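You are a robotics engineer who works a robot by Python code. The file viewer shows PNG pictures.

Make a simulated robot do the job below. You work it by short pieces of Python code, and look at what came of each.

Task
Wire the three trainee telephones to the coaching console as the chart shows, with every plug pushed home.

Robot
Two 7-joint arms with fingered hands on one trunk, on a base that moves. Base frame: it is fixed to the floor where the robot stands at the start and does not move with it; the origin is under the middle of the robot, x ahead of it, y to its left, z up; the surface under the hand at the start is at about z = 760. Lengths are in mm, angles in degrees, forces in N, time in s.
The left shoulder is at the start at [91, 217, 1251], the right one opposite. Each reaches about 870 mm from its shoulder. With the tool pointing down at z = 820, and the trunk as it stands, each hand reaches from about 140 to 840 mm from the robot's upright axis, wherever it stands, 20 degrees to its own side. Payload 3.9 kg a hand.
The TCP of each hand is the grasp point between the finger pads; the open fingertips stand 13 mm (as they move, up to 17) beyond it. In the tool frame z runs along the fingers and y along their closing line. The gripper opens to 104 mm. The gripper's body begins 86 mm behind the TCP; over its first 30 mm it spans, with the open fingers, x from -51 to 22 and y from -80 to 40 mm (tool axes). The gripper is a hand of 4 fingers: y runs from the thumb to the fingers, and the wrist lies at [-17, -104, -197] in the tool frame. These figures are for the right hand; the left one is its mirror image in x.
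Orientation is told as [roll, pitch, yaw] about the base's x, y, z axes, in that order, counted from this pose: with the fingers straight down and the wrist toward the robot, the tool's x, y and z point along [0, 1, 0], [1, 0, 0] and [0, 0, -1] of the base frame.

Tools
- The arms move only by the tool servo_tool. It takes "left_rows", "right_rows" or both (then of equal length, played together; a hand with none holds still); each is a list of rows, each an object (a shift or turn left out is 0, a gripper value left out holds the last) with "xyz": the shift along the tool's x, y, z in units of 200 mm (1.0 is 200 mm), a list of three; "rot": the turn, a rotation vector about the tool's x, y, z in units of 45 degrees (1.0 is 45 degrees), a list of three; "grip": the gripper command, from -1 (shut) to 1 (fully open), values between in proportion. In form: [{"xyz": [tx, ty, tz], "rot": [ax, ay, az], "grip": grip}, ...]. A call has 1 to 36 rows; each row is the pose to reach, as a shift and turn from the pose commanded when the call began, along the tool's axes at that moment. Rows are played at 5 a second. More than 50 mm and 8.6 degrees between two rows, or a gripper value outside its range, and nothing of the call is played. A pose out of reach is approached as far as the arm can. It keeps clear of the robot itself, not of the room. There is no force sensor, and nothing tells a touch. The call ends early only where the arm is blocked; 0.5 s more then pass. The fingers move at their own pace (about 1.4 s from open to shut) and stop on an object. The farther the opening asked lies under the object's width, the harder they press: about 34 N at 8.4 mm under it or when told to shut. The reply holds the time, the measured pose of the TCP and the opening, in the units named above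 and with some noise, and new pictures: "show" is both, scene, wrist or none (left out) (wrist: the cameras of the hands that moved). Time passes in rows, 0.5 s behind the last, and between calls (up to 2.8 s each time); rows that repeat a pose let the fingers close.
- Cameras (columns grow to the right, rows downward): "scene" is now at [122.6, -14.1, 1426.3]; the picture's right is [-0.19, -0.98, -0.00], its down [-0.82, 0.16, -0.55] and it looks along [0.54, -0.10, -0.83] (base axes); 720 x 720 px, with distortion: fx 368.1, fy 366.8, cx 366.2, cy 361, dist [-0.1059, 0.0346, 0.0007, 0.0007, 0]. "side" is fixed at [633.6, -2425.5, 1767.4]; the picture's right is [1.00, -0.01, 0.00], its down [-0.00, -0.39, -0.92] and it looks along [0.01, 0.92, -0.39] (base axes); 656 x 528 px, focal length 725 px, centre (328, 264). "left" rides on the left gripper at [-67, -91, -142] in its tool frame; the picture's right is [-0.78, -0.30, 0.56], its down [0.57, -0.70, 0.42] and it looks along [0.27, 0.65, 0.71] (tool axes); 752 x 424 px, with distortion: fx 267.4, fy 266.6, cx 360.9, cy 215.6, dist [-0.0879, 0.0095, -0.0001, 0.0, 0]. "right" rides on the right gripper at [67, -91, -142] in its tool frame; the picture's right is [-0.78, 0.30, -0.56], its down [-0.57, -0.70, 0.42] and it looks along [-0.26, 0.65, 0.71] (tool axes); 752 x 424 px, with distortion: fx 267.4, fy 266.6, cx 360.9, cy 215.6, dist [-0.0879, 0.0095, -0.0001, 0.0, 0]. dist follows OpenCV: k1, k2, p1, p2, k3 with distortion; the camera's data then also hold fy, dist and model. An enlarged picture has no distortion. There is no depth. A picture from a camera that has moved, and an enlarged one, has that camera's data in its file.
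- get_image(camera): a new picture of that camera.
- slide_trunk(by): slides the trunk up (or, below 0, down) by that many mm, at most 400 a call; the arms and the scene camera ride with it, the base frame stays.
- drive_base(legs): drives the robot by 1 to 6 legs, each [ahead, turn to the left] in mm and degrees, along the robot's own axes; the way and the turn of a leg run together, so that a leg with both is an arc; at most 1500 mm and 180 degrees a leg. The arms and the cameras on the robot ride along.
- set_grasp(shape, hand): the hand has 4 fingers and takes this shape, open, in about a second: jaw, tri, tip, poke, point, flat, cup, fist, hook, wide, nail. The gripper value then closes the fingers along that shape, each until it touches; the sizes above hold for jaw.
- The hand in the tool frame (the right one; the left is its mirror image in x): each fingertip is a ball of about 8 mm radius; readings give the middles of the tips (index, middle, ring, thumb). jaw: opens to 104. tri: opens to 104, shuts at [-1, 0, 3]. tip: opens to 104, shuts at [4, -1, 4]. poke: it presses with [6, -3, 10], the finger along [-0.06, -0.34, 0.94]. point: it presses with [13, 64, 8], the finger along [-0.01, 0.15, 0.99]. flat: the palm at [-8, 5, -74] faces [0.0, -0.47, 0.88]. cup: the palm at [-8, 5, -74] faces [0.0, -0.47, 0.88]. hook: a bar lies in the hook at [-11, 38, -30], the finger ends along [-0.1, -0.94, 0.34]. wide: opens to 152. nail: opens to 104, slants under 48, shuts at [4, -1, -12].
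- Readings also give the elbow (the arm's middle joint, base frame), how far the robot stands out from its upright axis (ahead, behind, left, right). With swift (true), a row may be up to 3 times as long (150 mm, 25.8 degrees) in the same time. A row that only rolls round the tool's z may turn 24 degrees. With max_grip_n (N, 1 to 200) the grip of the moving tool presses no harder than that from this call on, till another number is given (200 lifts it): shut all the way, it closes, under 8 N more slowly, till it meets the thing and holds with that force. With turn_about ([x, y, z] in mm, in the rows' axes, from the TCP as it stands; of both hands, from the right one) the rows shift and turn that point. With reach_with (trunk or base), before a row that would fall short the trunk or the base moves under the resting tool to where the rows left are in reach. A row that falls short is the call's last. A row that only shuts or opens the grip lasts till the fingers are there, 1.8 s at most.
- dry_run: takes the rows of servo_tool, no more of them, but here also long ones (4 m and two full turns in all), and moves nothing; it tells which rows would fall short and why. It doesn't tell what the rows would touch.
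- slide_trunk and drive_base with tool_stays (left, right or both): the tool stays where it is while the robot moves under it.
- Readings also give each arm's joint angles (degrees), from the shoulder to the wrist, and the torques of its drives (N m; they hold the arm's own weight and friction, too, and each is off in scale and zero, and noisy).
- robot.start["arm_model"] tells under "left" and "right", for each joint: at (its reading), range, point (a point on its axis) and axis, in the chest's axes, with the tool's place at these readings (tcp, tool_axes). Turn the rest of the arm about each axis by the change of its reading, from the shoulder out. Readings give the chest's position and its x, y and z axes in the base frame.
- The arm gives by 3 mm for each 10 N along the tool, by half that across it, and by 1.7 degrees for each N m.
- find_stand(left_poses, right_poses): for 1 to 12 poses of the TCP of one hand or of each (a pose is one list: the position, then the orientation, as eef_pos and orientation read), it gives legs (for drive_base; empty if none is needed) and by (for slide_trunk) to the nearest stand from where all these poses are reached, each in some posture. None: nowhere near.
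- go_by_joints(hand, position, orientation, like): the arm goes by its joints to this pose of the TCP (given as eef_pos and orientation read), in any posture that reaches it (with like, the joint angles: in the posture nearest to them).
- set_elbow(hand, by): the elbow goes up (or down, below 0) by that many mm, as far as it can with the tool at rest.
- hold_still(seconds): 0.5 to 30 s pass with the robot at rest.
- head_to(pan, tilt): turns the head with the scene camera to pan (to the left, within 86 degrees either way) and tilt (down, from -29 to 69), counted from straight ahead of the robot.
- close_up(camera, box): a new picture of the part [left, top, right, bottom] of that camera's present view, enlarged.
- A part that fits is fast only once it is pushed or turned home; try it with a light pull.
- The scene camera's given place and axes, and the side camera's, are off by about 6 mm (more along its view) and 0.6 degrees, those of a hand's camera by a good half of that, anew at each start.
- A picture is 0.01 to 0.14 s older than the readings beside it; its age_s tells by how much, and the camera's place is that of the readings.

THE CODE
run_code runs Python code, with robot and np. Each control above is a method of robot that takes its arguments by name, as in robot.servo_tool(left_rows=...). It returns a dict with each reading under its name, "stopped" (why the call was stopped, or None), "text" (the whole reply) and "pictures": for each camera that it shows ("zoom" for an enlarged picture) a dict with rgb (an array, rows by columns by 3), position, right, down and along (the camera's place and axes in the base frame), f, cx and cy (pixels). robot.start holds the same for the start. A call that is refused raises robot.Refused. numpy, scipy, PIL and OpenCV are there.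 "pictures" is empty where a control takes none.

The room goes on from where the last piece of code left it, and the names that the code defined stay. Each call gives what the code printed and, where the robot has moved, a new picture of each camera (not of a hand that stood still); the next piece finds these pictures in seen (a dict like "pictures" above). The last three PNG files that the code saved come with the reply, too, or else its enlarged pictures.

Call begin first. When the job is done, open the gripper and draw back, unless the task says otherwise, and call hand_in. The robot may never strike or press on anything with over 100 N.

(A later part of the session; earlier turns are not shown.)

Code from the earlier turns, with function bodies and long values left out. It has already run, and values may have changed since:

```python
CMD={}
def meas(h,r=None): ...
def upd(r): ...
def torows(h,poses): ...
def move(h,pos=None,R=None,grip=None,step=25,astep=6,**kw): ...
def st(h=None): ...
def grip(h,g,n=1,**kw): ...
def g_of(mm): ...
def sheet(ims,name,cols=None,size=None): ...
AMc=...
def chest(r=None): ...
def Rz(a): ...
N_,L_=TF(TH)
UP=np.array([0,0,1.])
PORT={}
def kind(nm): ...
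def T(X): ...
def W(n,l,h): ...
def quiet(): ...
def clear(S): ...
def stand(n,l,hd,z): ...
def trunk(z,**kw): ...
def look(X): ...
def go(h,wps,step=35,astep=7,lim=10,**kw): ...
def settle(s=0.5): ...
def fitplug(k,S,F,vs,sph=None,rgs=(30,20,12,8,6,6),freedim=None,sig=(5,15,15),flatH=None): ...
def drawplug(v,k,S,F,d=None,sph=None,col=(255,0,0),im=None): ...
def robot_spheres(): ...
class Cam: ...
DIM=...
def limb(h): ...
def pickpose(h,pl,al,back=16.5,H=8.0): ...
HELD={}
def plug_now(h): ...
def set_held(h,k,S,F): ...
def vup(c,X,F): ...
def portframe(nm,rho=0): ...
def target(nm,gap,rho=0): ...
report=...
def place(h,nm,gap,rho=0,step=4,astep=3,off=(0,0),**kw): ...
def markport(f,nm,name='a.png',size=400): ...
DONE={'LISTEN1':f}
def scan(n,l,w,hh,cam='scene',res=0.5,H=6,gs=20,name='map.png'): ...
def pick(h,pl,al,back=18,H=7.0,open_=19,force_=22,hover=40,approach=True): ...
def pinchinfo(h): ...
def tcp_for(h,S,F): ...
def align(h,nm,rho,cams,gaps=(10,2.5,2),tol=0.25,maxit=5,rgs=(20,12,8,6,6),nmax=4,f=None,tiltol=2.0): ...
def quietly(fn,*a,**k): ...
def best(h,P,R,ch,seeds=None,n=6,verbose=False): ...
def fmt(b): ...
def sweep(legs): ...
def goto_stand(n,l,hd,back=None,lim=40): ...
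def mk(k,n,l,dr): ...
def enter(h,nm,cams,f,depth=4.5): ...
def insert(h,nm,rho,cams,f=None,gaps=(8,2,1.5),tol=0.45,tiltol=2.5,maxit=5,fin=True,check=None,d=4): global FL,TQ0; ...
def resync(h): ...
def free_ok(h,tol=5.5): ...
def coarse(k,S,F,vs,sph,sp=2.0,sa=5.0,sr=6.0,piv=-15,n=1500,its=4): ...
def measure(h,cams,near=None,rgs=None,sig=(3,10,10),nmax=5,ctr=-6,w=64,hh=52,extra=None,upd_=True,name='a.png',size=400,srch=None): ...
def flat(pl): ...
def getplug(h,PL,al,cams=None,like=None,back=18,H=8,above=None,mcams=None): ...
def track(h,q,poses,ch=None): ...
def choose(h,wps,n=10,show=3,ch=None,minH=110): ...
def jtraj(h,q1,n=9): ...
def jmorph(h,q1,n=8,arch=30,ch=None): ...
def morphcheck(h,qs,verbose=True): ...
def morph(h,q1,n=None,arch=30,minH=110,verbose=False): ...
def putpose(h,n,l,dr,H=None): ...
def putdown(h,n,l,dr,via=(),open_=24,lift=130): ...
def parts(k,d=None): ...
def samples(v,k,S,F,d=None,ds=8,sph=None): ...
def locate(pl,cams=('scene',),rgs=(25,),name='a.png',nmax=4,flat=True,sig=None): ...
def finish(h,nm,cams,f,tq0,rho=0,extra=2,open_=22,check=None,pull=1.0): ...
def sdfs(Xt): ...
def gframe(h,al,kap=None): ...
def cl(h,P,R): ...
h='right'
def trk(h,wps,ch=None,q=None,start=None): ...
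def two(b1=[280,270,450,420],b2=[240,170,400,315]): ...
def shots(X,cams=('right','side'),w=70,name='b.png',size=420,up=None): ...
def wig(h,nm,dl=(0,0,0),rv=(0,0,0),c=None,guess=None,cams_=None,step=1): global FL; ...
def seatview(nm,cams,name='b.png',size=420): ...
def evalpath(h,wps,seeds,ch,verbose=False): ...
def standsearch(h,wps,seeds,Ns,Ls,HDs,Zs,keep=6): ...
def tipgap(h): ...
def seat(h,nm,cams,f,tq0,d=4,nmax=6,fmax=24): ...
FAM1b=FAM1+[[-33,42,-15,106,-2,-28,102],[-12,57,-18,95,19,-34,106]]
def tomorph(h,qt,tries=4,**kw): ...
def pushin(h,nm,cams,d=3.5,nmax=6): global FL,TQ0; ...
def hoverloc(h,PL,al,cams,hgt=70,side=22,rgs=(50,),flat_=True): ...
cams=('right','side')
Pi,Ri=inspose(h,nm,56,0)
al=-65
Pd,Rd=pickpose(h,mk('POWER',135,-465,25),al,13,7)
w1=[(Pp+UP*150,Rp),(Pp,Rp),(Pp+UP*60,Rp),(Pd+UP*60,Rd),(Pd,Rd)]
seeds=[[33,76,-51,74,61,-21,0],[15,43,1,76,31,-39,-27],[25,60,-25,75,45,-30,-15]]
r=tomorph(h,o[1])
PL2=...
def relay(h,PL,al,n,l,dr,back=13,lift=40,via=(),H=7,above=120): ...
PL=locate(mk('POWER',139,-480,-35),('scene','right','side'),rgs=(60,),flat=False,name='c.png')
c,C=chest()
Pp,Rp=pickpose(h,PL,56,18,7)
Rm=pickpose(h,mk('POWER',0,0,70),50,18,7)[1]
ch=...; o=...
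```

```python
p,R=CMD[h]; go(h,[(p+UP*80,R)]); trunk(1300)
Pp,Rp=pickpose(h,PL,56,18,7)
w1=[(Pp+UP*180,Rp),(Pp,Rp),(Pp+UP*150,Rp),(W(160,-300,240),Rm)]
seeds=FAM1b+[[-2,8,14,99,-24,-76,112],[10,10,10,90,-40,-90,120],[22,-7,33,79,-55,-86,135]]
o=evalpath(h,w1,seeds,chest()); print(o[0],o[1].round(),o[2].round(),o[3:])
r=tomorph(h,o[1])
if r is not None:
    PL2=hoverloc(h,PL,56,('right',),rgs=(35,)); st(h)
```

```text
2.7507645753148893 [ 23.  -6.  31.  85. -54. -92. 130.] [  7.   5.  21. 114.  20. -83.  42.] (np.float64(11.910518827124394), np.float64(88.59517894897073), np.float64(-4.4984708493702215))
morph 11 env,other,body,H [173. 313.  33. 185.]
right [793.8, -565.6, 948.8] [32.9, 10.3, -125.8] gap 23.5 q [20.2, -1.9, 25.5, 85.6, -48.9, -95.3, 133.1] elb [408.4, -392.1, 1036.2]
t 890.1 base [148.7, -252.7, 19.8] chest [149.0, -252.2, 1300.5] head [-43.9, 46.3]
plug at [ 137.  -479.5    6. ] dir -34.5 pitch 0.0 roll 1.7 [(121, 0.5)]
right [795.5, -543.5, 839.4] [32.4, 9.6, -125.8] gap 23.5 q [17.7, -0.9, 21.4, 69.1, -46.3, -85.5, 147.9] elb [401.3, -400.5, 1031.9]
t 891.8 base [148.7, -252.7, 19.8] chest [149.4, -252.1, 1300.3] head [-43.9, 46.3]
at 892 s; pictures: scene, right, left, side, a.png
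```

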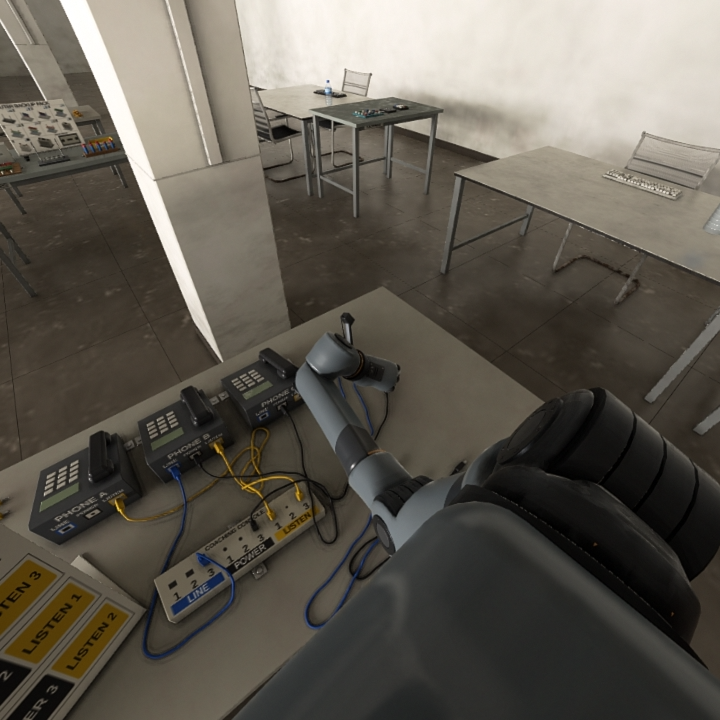

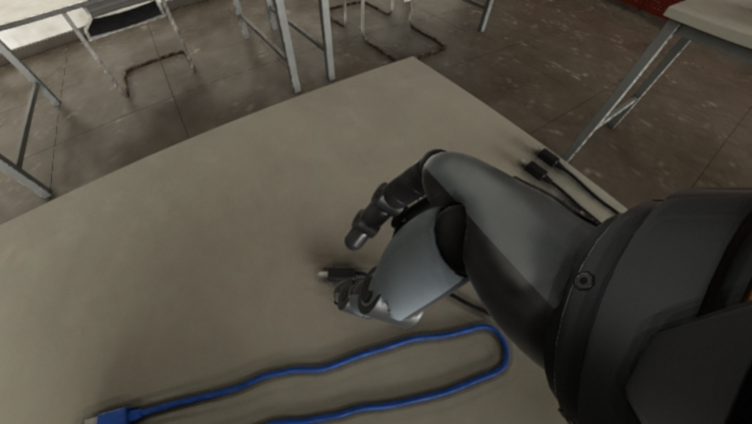

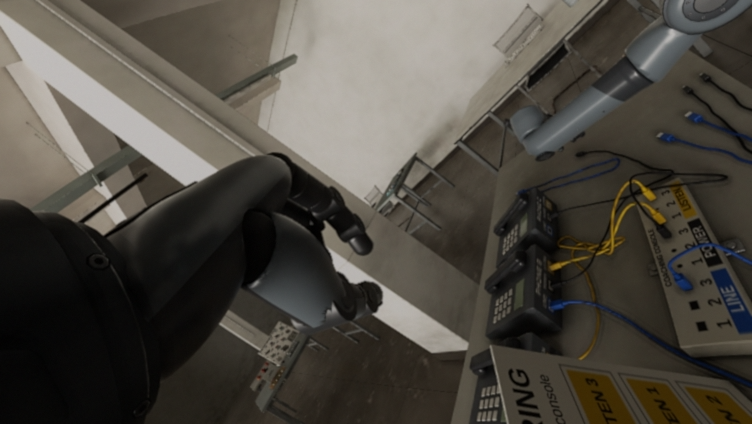

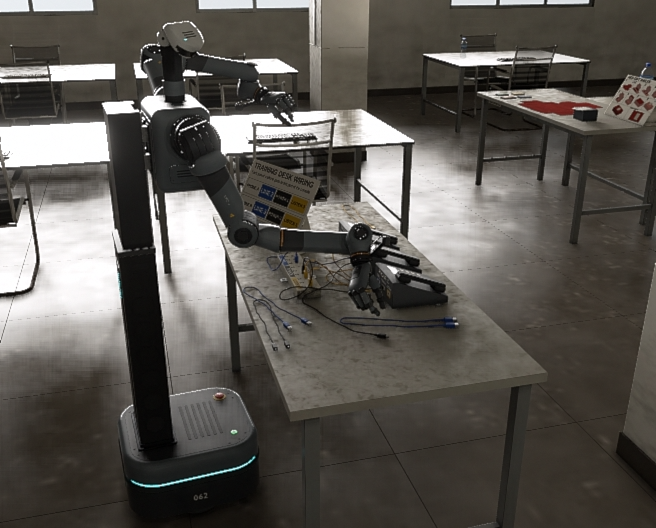

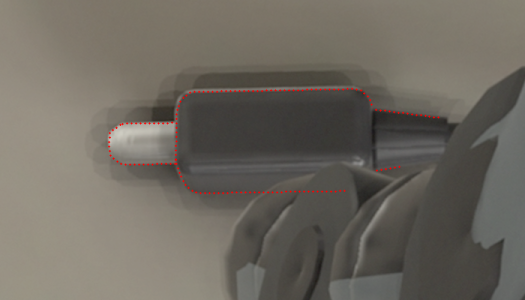

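```python
Pp,Rp=pickpose(h,PL2,56,17.5,7); trk(h,[(Pp+UP*40,Rp),(Pp,Rp)]); print(cl(h,Pp,Rp))
d=robot.dry_run(**{h+'_rows':torows(h,[(Pp+UP*40,Rp,None),(Pp-UP*3,Rp,None)])})['text']; print(d[:200])
if d.startswith('every row') and pick(h,PL2,56,back=17.5,H=7):
    f=measure(h,('right','left'),rgs=(30,),nmax=3,name='a.png',size=330); pinchinfo(h)
```

```text
[ 118. -467.   48.] q [ 17.   2.  22.  64. -45. -80. 150.] m 22 clr 99 body 41 other 314
[ 118. -467.    8.] q [ 18.   3.  22.  55. -45. -74. 155.] m 17 clr 94 body 49 other 314
{'table': 5}
every row is in reach
right fingertips at the last pose, as now bent (base frame): [[792.0, -589.0, 763.0], [766.0, -551.0, 799.0], [752.0, -536.0, 796.0], [808.0, -552.0, 767.0]]
tcp error [ 0.2 -2.5 -0.2]
at table: off [0.5 1.5 4. ] [[7.7, 16.4, 3.5], [0.2, -17.9, 2.3]]
closed: off [1.7 2.3 3.7] [[6.1, 9.2, 3.1], [-2.5, -11.4, 2.1]] 8.1
lifted [[8.1, 9.5, 4.0], [0.6, -11.4, 1.6]] 8.0
right located on [] [0. 0. 0.] maxres 0
left located on ['CLISTEN', 'CLINE', 'POWER2', 'POWER1'] [ 0.6 -0.5  0.3] maxres 0.16
shift in plug axes [-0.23 -2.17 -0.97] turn [1.8 1.2 1.4] [(83, 0.6), (16, 0.2)]
pinch in plug frame [-17.2   3.6   0.5] alpha 57.4 u [0.33 0.95 0.01]
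at 901 s; pictures: scene, right, side, a.png
```

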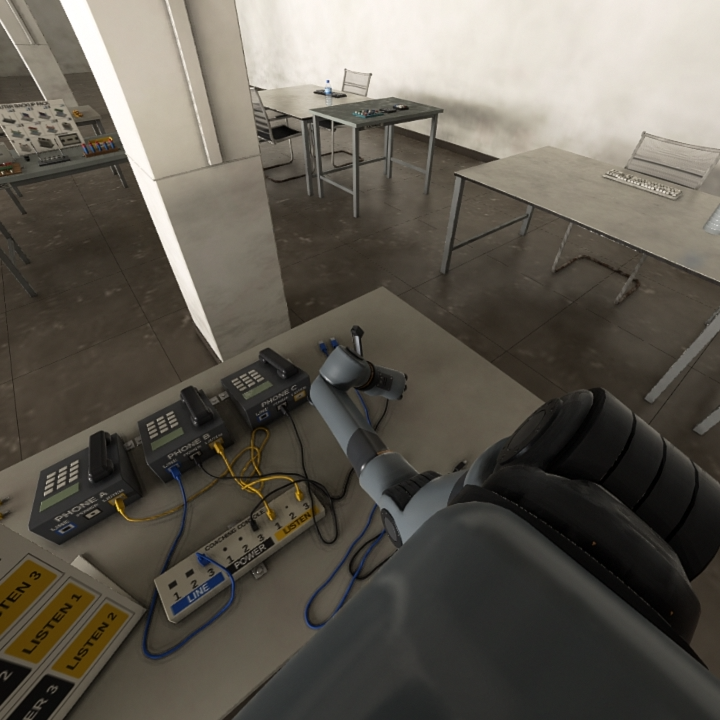

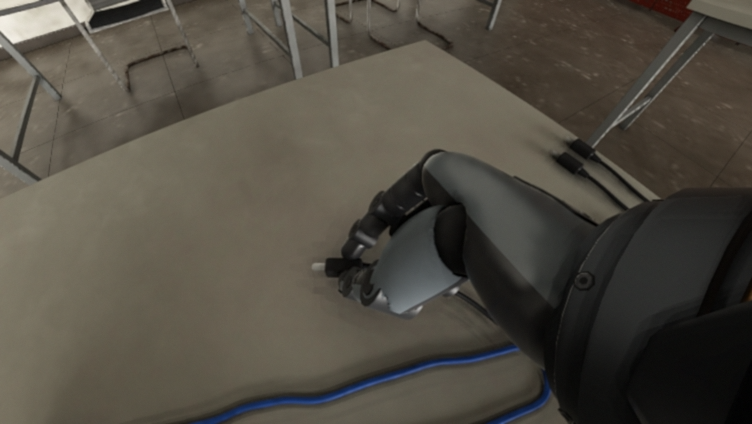

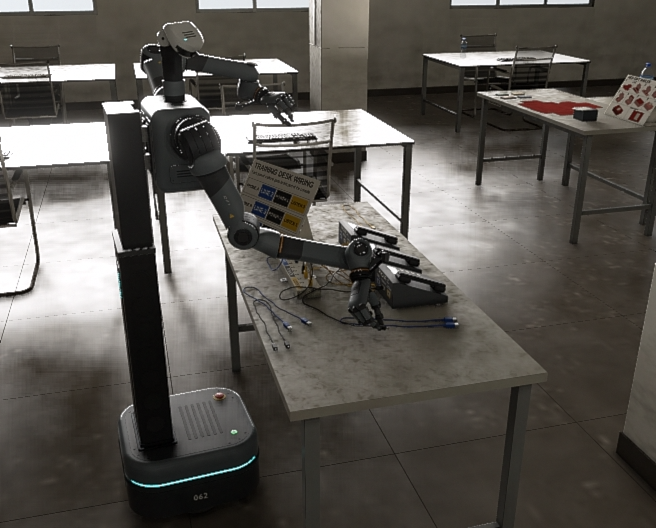

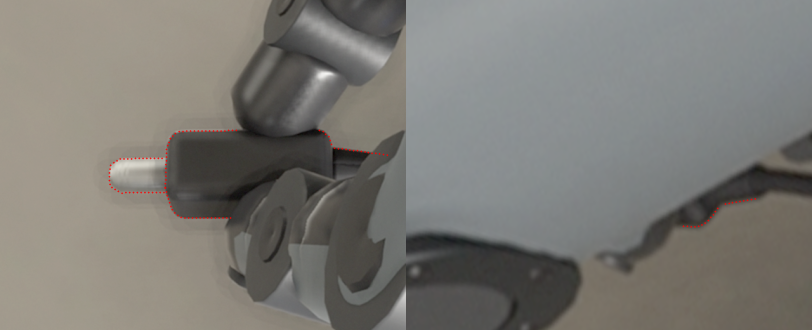

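```python
nm='POWER2'; resync(h); p,R=CMD[h]; Pt,Rtg=tcp_for(h,*target(nm,20,-5))
wp=[(p+UP*130+N_*20,Rz(20)@R),(W(190,-420,240),Rz(70)@R)]
trk(h,wp); r=go(h,wp,step=20); settle(); st(h); print(tipgap(h))
r=upd(robot.set_elbow(hand=h,by=60)); print(r['stopped']); st(h)
wp=[(W(190,-230,260),Rm),(W(170,-20,250),Rz(-25)@Rtg),(W(110,0,210),Rz(-10)@Rtg),(Pt+UP*70,Rtg),(Pt,Rtg)]
trk(h,wp); quiet()
```

```text
[ 138. -466.  167.] q [ 13.   2.  21.  90. -38. -84. 119.] m 23 clr 107 body 39 other 314
[ 190. -420.  240.] q [ 11.  12.  20. 103.  -2. -79.  72.] m 25 clr 184 body 45 other 314
right [853.7, -503.3, 1002.7] [32.1, 10.1, -55.0] gap 9.0 q [6.3, 24.8, 11.2, 104.3, 5.9, -78.8, 83.7] elb [390.8, -534.6, 1045.4]
t 905.3 base [148.7, -252.7, 19.8] chest [149.9, -253.5, 1299.3] head [-43.9, 46.3]
8.135036772294342
None
right [853.7, -503.4, 1002.4] [32.2, 9.9, -54.5] gap 9.0 q [0.5, 47.1, -1.4, 106.4, 19.6, -72.7, 102.8] elb [392.8, -625.6, 1104.5]
t 906.4 base [148.7, -252.7, 19.8] chest [149.8, -253.8, 1299.8] head [-43.9, 46.3]
[ 190. -230.  260.] q [  5.  46. -11. 116.  33. -64.  86.] m 28 clr 272 body 217 other 314
[170. -20. 250.] q [ 37.  42. -72. 108. -30. -69.  41.] m 25 clr 168 body 162 other 305
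[110.  -0. 210.] q [ 32.  48. -78. 112. -42. -56.  47.] m 32 clr 149 body 136 other 313
[ -3.   0. 155.] q [ 23.  53. -87. 115. -63. -53.  56.] m 29 clr 142 body 64 other 314
[-3.  0. 85.] q [ 22.  47. -89. 100. -72. -51.  67.] m 34 clr 78 body 76 other 314
at 906 s; pictures: scene, right, side, n.png
```

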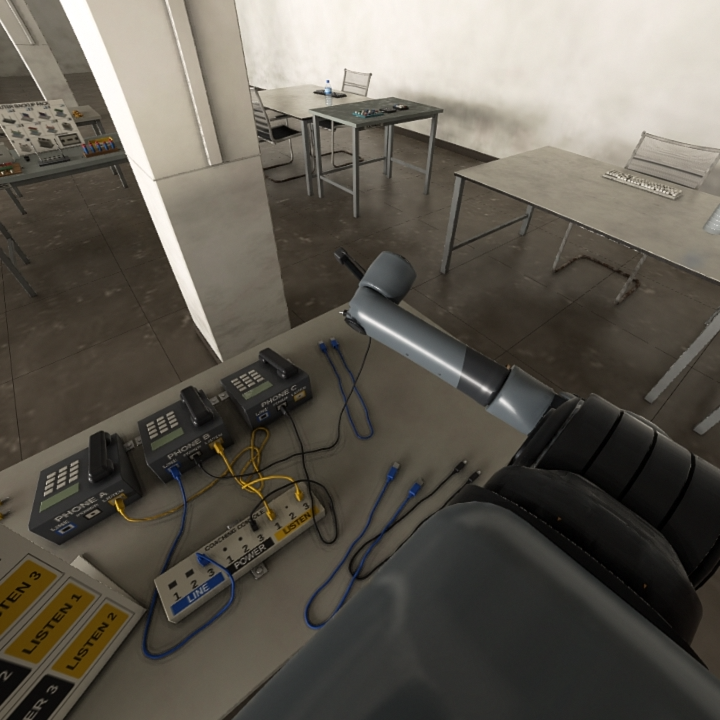

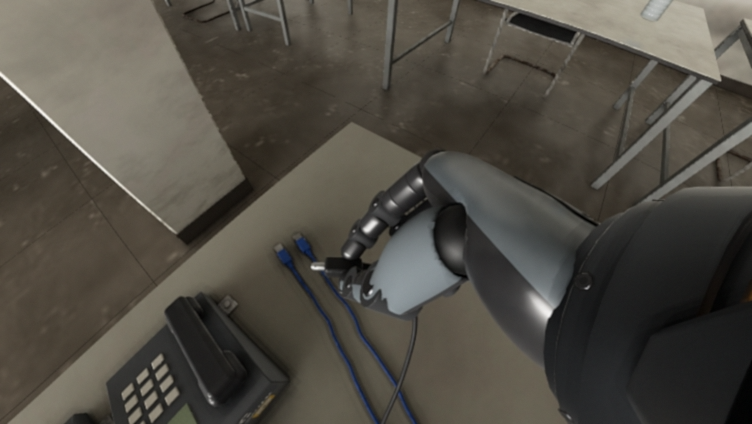

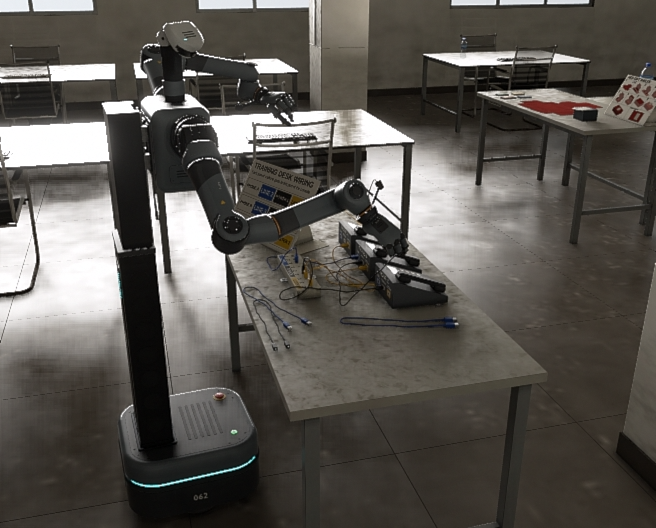

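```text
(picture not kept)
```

```python
wp=[(W(200,-230,260),Rm),(W(170,-40,240),Rz(-25)@Rtg)]
r=go(h,wp,step=18); settle(); st(h); print(tipgap(h)); look(W(80,-100,50)); two([250,270,470,470],[240,190,420,335])
```

```text
right [738.2, -140.7, 1001.9] [-55.4, -16.1, 64.8] gap 9.6 q [32.9, 44.4, -69.6, 108.8, -31.9, -65.5, 40.7] elb [503.5, -539.9, 1124.1]
t 913.9 base [148.7, -252.7, 19.8] chest [149.9, -253.4, 1299.1] head [-43.9, 46.3]
7.532530675641329
at 915 s; pictures: scene, right, side, a.png, b.png
```

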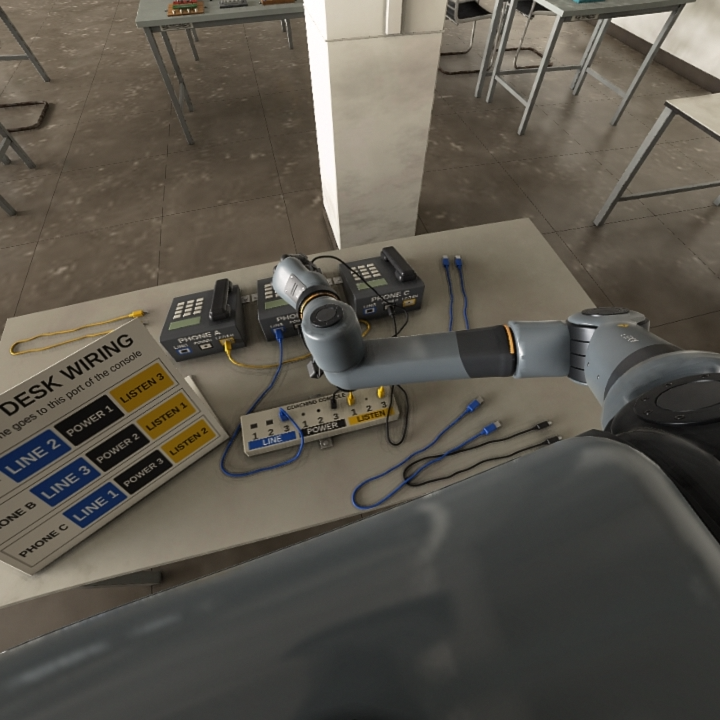

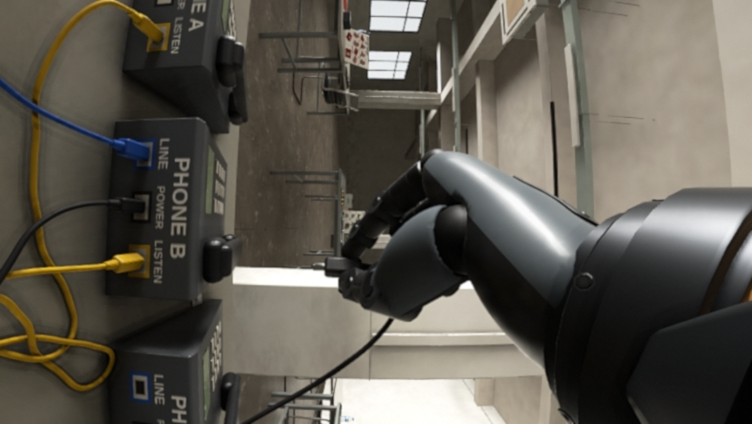

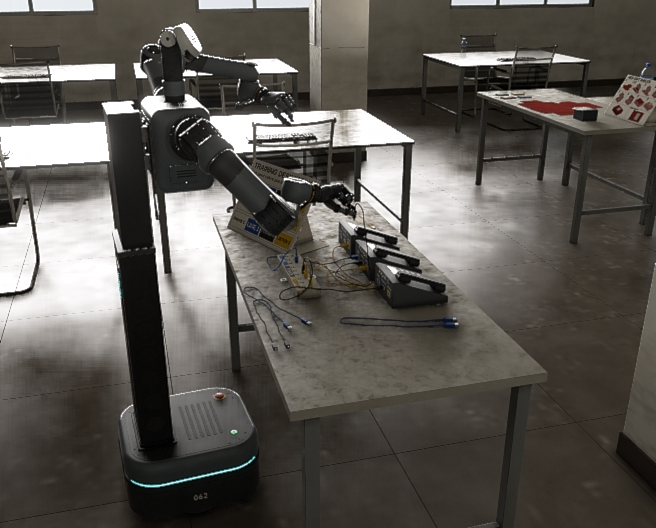

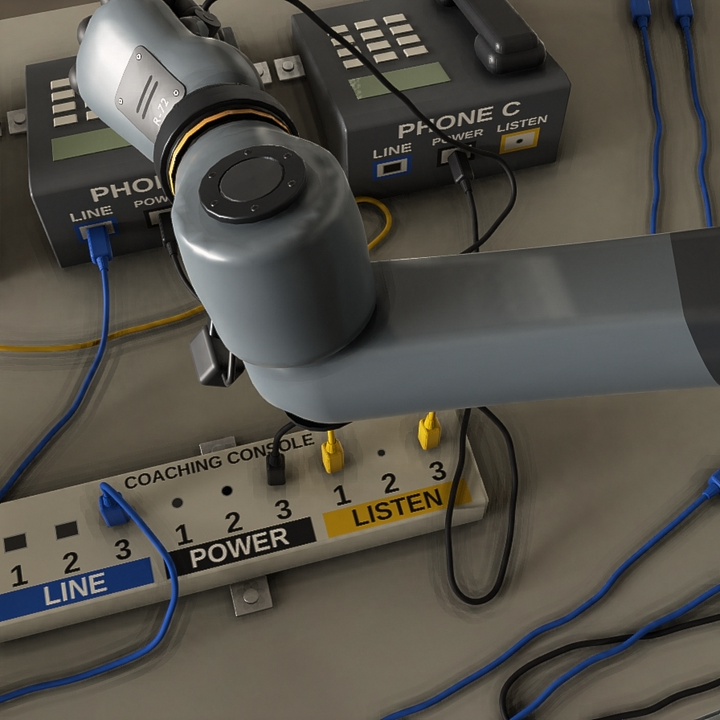

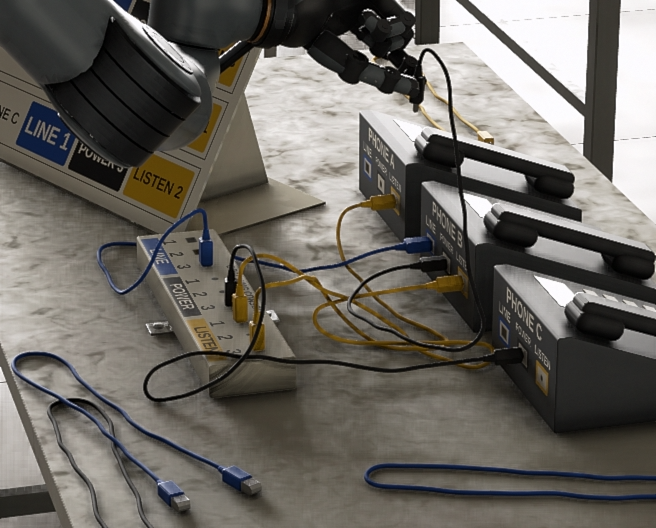

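```python
wp=[(W(100,20,200),Rz(-10)@Rtg),(Pt+UP*60,Rtg),(Pt+UP*8,Rtg)]
trk(h,wp); r=go(h,wp,step=18,lim=6); settle(); st(h); print(tipgap(h)); two([250,270,470,470],[240,190,420,335])
f=measure(h,('right','side'),near=PORT[nm],ctr=0,nmax=4,rgs=(60,),sig=(3,10,15),size=330,name='c.png'); report(f,nm); pinchinfo(h)
resync(h)
for rho in (-20,-10,0,10): print(rho,[cl(h,*tcp_for(h,*target(nm,gp,rho))) for gp in (-9,)])
```

```text
[100.  20. 200.] q [ 30.  44. -78. 110. -44. -57.  44.] m 34 clr 146 body 124 other 314
[ -3.   0. 145.] q [ 21.  52. -85. 113. -65. -51.  56.] m 31 clr 133 body 69 other 314
[-3.  0. 93.] q [ 20.  48. -87. 102. -72. -50.  65.] m 36 clr 85 body 84 other 314
right [559.0, -146.4, 854.4] [-55.6, -16.2, 89.9] gap 9.6 q [20.1, 48.0, -86.9, 102.8, -71.2, -50.1, 64.6] elb [446.9, -581.8, 1101.3]
t 919.3 base [148.7, -252.7, 19.8] chest [149.9, -253.5, 1299.2] head [-20.6, 59.1]
7.532530675641329
right located on ['POWER2', 'POWER1', 'LINE2', 'LINE1', 'ALINE'] [-0.1  0.  -0.1] maxres 0.11
side located on ['POWER1', 'CLINE', 'APOWER', 'ALINE'] [-0.4  0.1  0.1] maxres 0.11
shift in plug axes [-1.73  0.66 -0.3 ] turn [4.6 0.9 4.2] [(69, 0.4), (74, 0.4)]
POWER2 tip depth -29.76  lateral 1.38 -0.30  tilt 4.3 -0.3 roll 9.8  shoulder gap 38.93
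pinch in plug frame [-16.    3.1  -0.3] alpha 61.6 u [0.3  0.95 0.09]
-20 [{'table': 16, 'console': 10, 'plugs': 16}]
-10 [{'table': 16, 'console': 10, 'plugs': 11}]
0 [{'table': 16, 'console': 10, 'plugs': 7}]
10 [{'table': 16, 'console': 10, 'plugs': 2}]
at 919 s; pictures: scene, right, side, a.png, b.png, c.png
```

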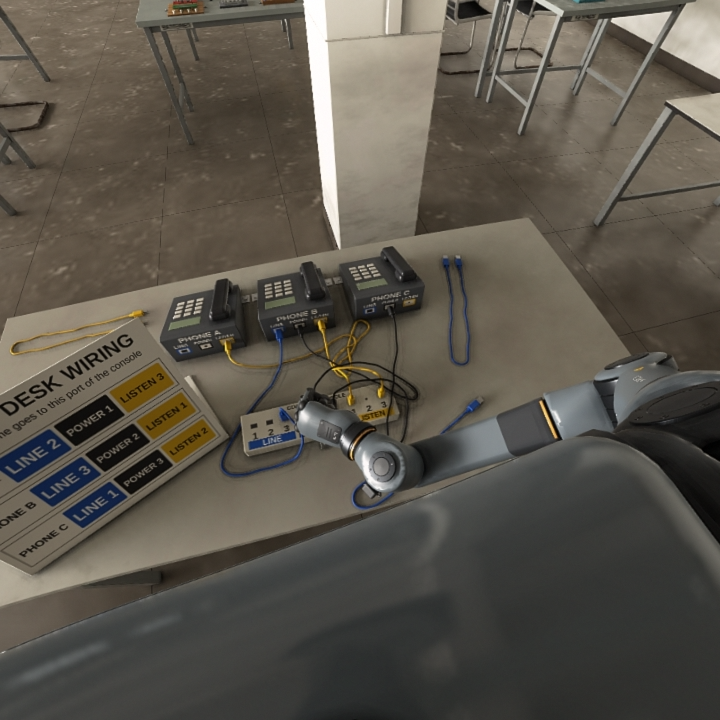

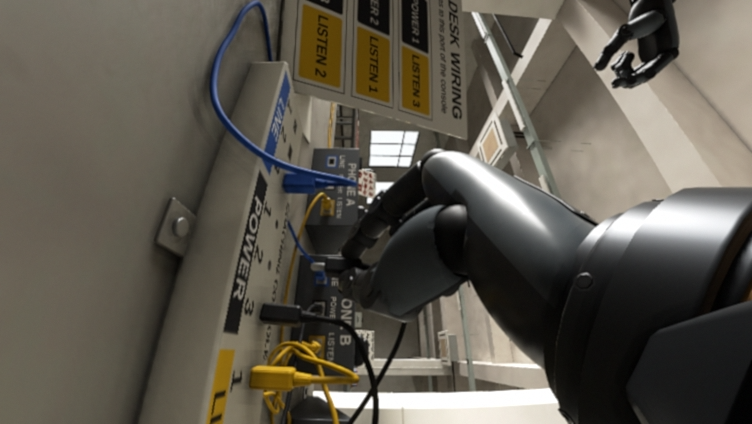

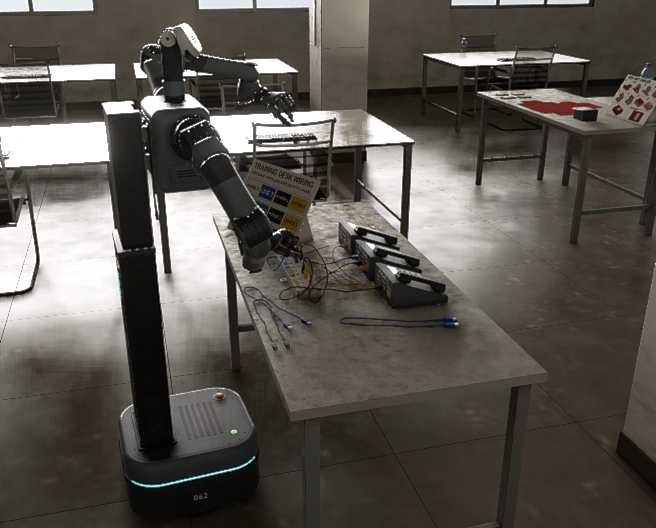

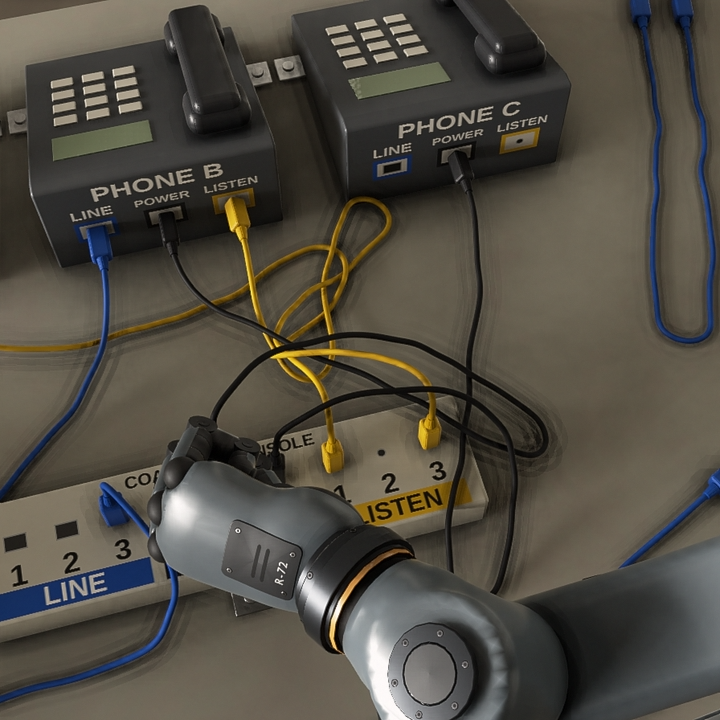

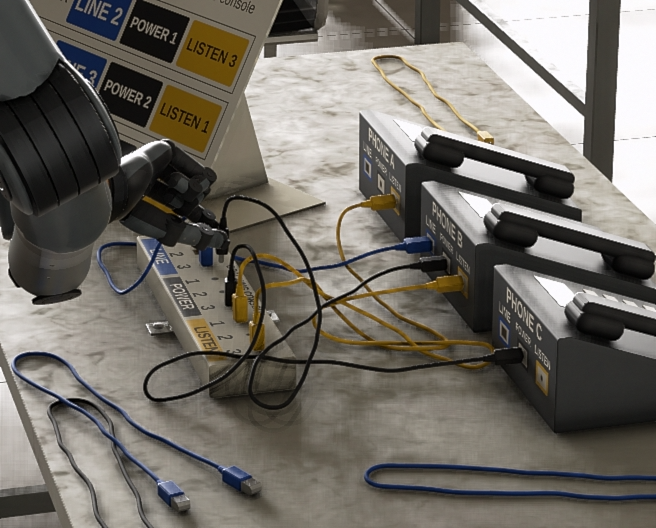

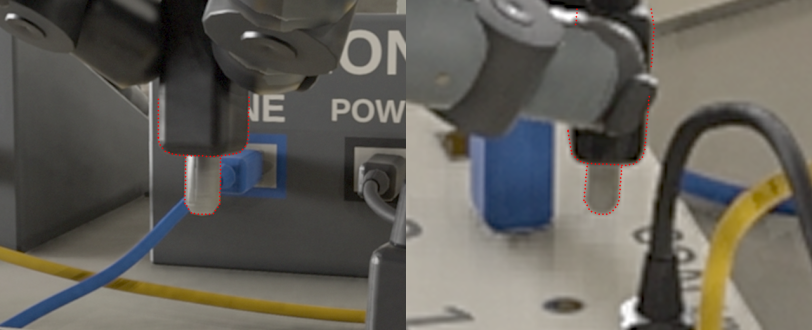

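```python
rho=-8
Pt,Rtg=tcp_for(h,*target(nm,14,rho)); trk(h,[(Pt,Rtg),(Pt-UP*30,Rtg)])
go(h,[(Pt,Rtg)],step=6,astep=3,lim=3); settle()
FL=align(h,nm,rho,cams,gaps=(8,2,1.5),tol=0.5,maxit=6); ia=list(FL['ims'])
ok=np.hypot(*FL['e'][1:])<0.9 and pushin(h,nm,cams,nmax=4); print(ok,cl(h,*meas(h))); sheet(ia+FL['ims'],'b.png',size=260)
```

```text
[-4.  1. 77.] q [ 18.  43. -87.  96. -77. -56.  68.] m 48 clr 57 body 120 other 314
[-4.  1. 47.] q [ 18.  40. -88.  89. -80. -56.  72.] m 55 clr 30 body 145 other 314
[5, 5] [-1.6   0.61  0.18] turn [-3.3  0.7 -1.6] [(69, 0.3), (51, 0.4)] | POWER2 tip depth -9.61  lateral 0.33 0.16  tilt -1.4 -1.0 roll 9.4  shoulder gap 18.80
[3, 4] [ 0.07  0.12 -0.62] turn [-0.3  0.1 -0.1] [(69, 0.3), (37, 0.3)] | POWER2 tip depth -1.93  lateral 0.21 -0.61  tilt -1.5 -1.1 roll 9.1  shoulder gap 11.13
[2, 4] [1.11 0.02 0.29] turn [ 3.1 -1.9  0.4] [(65, 0.6), (36, 0.3)] | POWER2 tip depth -0.39  lateral -0.05 0.58  tilt -1.4 0.9 roll 12.2  shoulder gap 9.58
[2, 4] [ 0.44 -0.12  0.59] turn [5.  0.7 2.3] [(68, 0.4), (35, 0.2)] | POWER2 tip depth -1.07  lateral 0.13 0.54  tilt 1.0 0.8 roll 17.2  shoulder gap 10.27
[2, 4] [-0.33  0.27  0.44] turn [-4.   1.2  1.4] [(69, 0.5), (35, 0.6)] | POWER2 tip depth -1.84  lateral 0.38 0.37  tilt 2.6 0.0 roll 13.1  shoulder gap 11.03
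[1, 4] [-0.89 -0.36 -1.3 ] turn [-1.9  0.3 -4.1] [(69, 0.4), (35, 0.3)] | POWER2 tip depth -2.42  lateral -0.69 -1.53  tilt -4.0 -1.1 roll 11.2  shoulder gap 11.59
False {'table': 21, 'console': 20, 'plugs': 13}
at 927 s; pictures: scene, right, side, a.png, b.png
```

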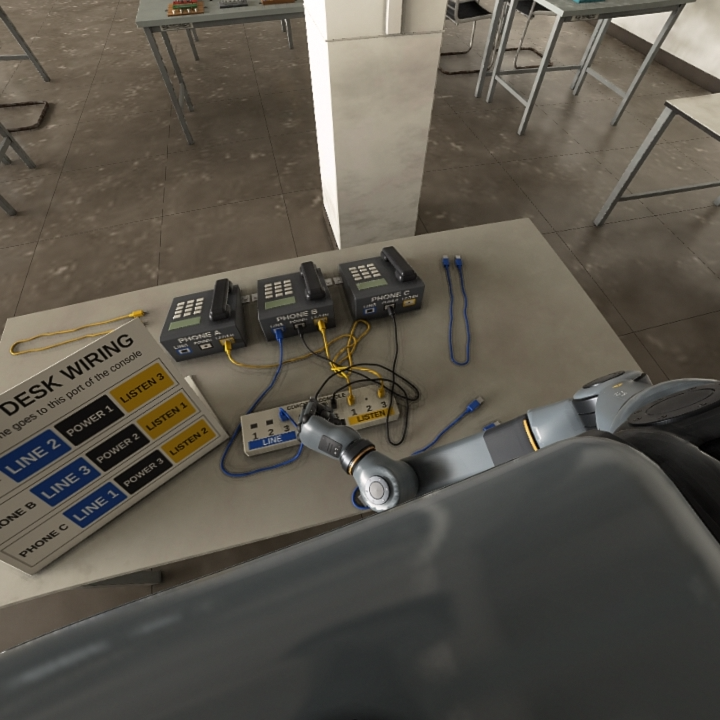

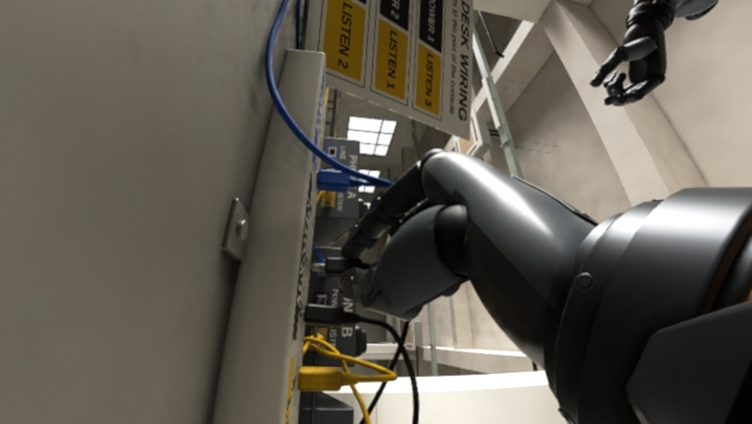

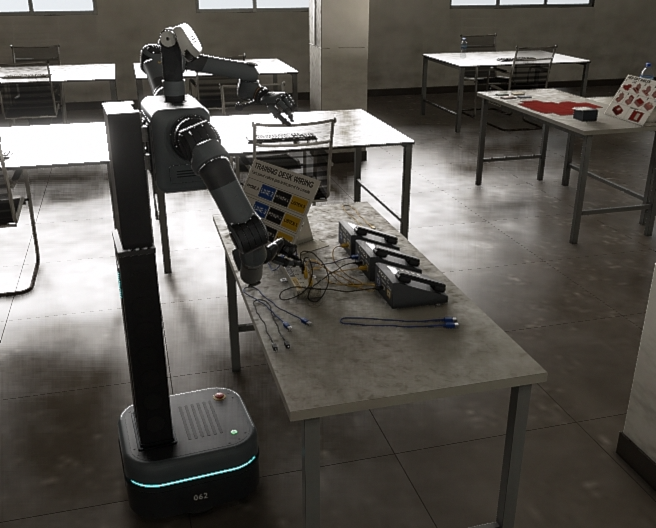

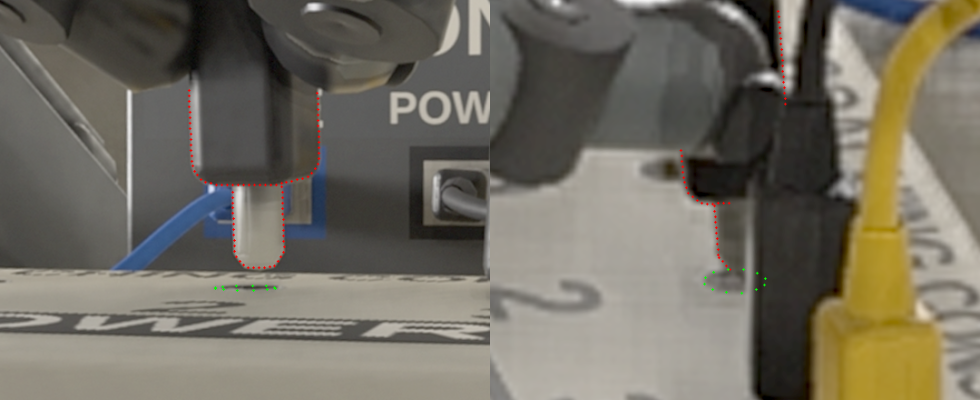

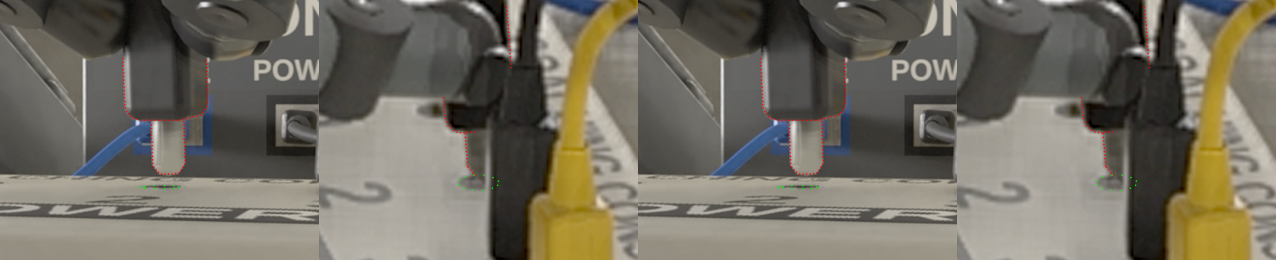

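```python
p,R=CMD[h]; move(h,p+UP*18,R,step=5); settle()
f=measure(h,cams,near=PORT[nm],ctr=0,nmax=4,rgs=(25,),sig=(3,10,15),size=330,name='c.png'); report(f,nm); pinchinfo(h)
place(h,nm,18,rho); settle()
f=measure(h,cams,near=PORT[nm],ctr=0,nmax=4,rgs=(15,),sig=(3,10,15),size=330,name='c.png'); report(f,nm); pinchinfo(h)
def align2(h,nm,cams,gaps=(6,2,1.5),tol=0.5,maxit=6,sig=(2,1.0,3)):
    """translation only, orientation held by a tight prior"""
    F0=portframe(nm); k=kind(nm); it=0; Fh=HELD[h]['F'].copy()
    while True:
        gp=gaps[min(it,len(gaps)-1)]; S,F=plug_now(h); d=(PORT[nm]-F0[:,0]*gp)-(S+F[:,0]*DIM[k][4])
        if it>=len(gaps): d=d*0.8
        r=move(h,CMD[h][0]+d,CMD[h][1],step=3); settle(); it+=1
        if r.get('bad') or not free_ok(h): return None
        S,F=plug_now(h); X=S+F[:,0]*2; sph=np.concatenate([robot_spheres()]+[np.array([[*(PORT[n_]-portframe(n_)[:,0]*x),r_] for x,r_ in((4,8),(12,8),(21,8),(30,4))]) for n_ in DONE])
        cs=[Cam(c,PORT[nm],4,verbose=False) for c in cams]; vs=[c.view(X,vup(c,X,F),54,44) for c in cs]
        S1,F1,_=coarse(k,S,F,vs,sph,1.2,0.3,0.3); f=fitplug(k,S1,F,vs,sph,rgs=(8,6,5,5),sig=(1,0.5,1.5)); f['vs']=vs; f['sph']=sph; f['ims']=[drawplug(v,k,f['S'],f['F'],sph=sph) for v in vs]
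        set_held(h,k,f['S'],f['F']); print([c.n for c in cs],f['rms'],end=' '); e=report(f,nm)
        if it>=len(gaps) and np.hypot(e[1],e[2])<tol or it>=maxit: break
    markport(f,nm); f['e']=e; f['lag']=0; return f
FL=align2(h,nm,cams,tol=0.55)
```

```text
right located on ['POWER2', 'POWER1', 'LINE2', 'LINE1', 'ALINE'] [-0.2 -0.6  0. ] maxres 0.37
side located on ['POWER1', 'CLINE', 'APOWER', 'CLISTEN', 'ALINE'] [-0.5  0.3  0.2] maxres 0.1
shift in plug axes [ 0.41 -0.56  0.21] turn [2.1 0.2 0.5] [(67, 0.4), (81, 0.5)]
POWER2 tip depth -20.04  lateral -1.22 -1.45  tilt -3.4 -1.2 roll 13.2  shoulder gap 29.22
pinch in plug frame [-15.7   3.   -0.1] alpha 60.7 u [0.31 0.95 0.11]
right located on ['POWER2', 'POWER1', 'LINE2', 'ALINE'] [-0.1 -0.5  0.8] maxres 0.08
side located on ['POWER1', 'CLINE', 'APOWER', 'CLISTEN', 'ALINE'] [-0.5  0.3  0.1] maxres 0.11
shift in plug axes [0.02 1.12 0.14] turn [-2.8 -1.3 -0.7] [(70, 0.3), (81, 0.7)]
POWER2 tip depth -17.98  lateral 0.90 0.57  tilt -0.9 1.1 roll 10.4  shoulder gap 27.18
pinch in plug frame [-15.7   1.7   0.2] alpha 59.9 u [0.31 0.95 0.05]
[4, 4] [(64, 0.5), (39, 0.5)] POWER2 tip depth -6.29  lateral -0.63 -0.01  tilt -1.2 0.8 roll 11.2  shoulder gap 15.49
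[3, 4] [(66, 0.4), (35, 0.3)] POWER2 tip depth -2.31  lateral 0.04 0.27  tilt -1.2 0.6 roll 11.8  shoulder gap 11.51
[2, 4] [(71, 0.5), (35, 0.6)] POWER2 tip depth -1.05  lateral 0.17 -0.76  tilt -1.2 0.7 roll 12.2  shoulder gap 10.25
[2, 4] [(67, 0.4), (35, 0.3)] POWER2 tip depth -1.92  lateral -0.19 0.68  tilt -1.3 0.6 roll 11.8  shoulder gap 11.12
[2, 4] [(70, 0.4), (33, 0.4)] POWER2 tip depth -0.95  lateral -0.64 -0.69  tilt -1.4 0.7 roll 12.2  shoulder gap 10.15
[2, 4] [(67, 0.4), (35, 0.3)] POWER2 tip depth -1.69  lateral 0.08 0.64  tilt -1.2 0.9 roll 11.6  shoulder gap 10.88
at 938 s; pictures: scene, right, side, c.png, a.png
```

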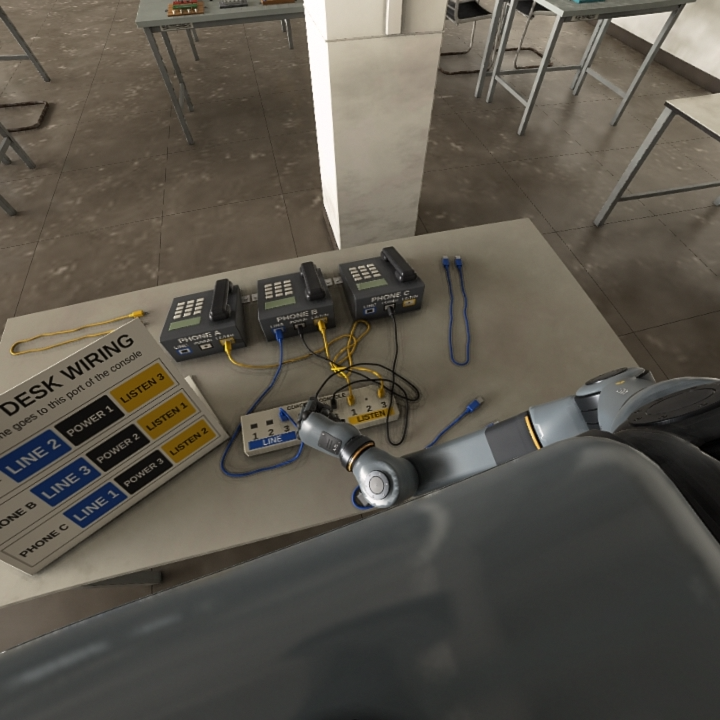

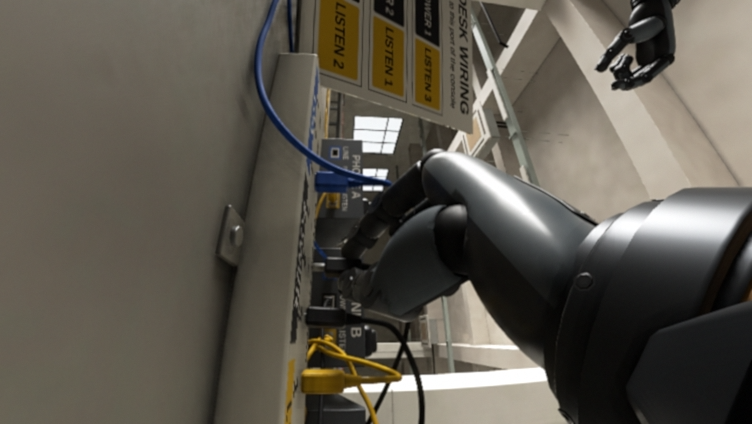

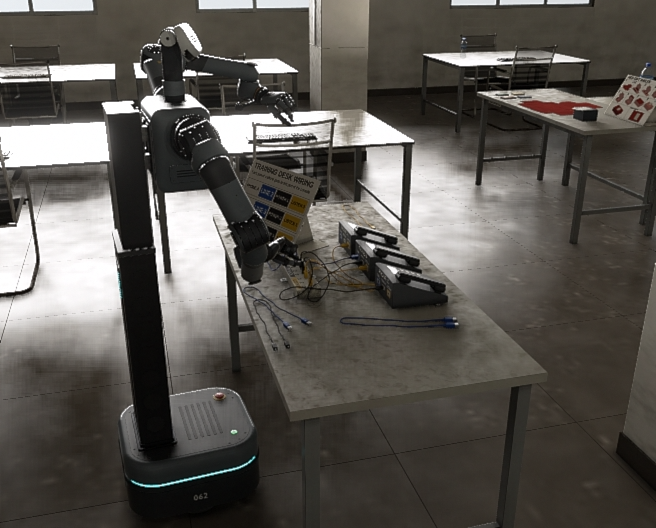

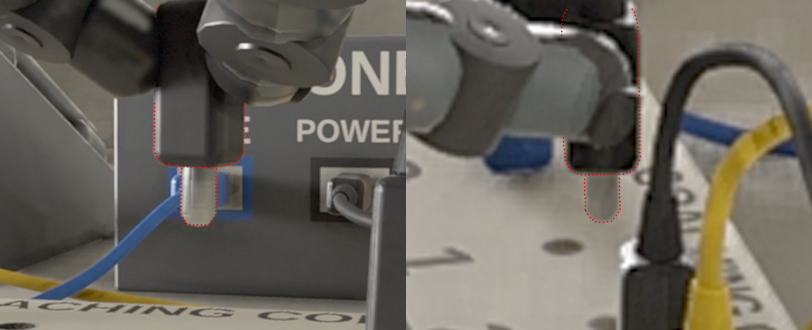

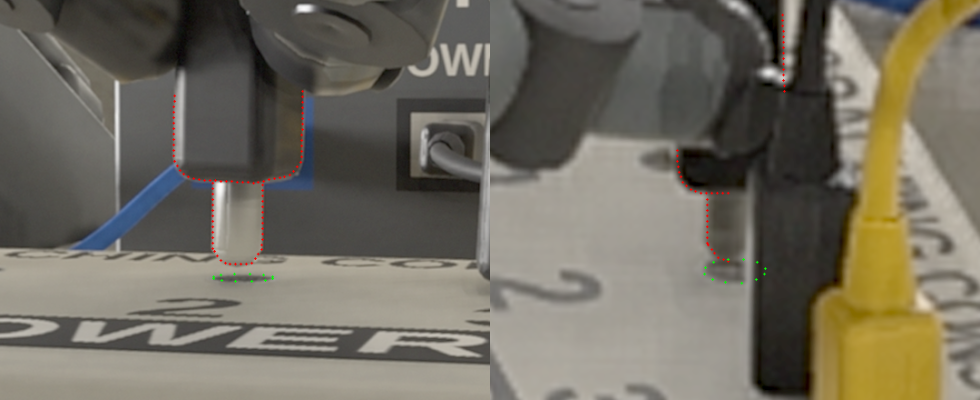

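```python
ok=pushin(h,nm,cams,nmax=4); print(ok,cl(h,*meas(h)))
```

```text
enter F [ 2.2  0.1 -2.5] | POWER2 tip depth 2.09  lateral -0.43 -0.01  tilt -1.5 -0.0 roll 12.5  shoulder gap 7.11 | lag 2.4 tcp off [-3.5  1.4  1.2] tips [[8.0, 8.6, 4.3], [-1.3, -11.0, 2.0]] 7.4 [(55, 0.5), (35, 0.8)]
push 3.5 lat [-0.6 -0. ] F [ 5.7 -1.  -4.3] | POWER2 tip depth 2.73  lateral -0.40 1.25  tilt 0.3 -5.6 roll 9.5  shoulder gap 6.42 | lag 5.2 tcp off [-4.1  2.6  3.2] tips [[8.0, 8.6, 4.3], [-4.0, -9.7, 1.3]] 7.3 [(51, 0.5), (29, 0.4)]
push 3.5 lat [ 0.1 -2. ] F [ 8.  -1.3 -5.9] | POWER2 tip depth 3.73  lateral 0.05 0.58  tilt 1.6 -4.8 roll 5.4  shoulder gap 5.44 | lag 7.7 tcp off [-4.5  2.6  2.8] tips [[7.8, 9.8, 4.3], [-4.6, -9.3, 1.1]] 6.9 [(47, 0.5), (27, 0.3)]
push 3.5 lat [ 0.6 -1.7] F [11.5 -2.4 -6.8] | POWER2 tip depth 5.30  lateral -0.08 0.14  tilt 1.3 -5.2 roll 5.9  shoulder gap 3.86 | lag 9.7 tcp off [-6.2  2.1  5.4] tips [[7.8, 9.8, 4.3], [-5.0, -7.8, 0.1]] 6.7 [(47, 0.3), (26, 0.3)]
push 3.5 lat [ 0.4 -1.7] F [13.8 -2.2 -8. ] | POWER2 tip depth 5.76  lateral 0.69 -0.49  tilt 2.4 -5.3 roll 5.4  shoulder gap 3.39 | lag 12.7 tcp off [-7.1  2.2  5. ] tips [[7.8, 9.8, 4.3], [-5.9, -7.0, -0.1]] 6.4 [(32, 0.2), (22, 0.3)]
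False {'table': 14, 'console': 6, 'plugs': 13}
at 949 s; pictures: scene, right, side, a.png
```

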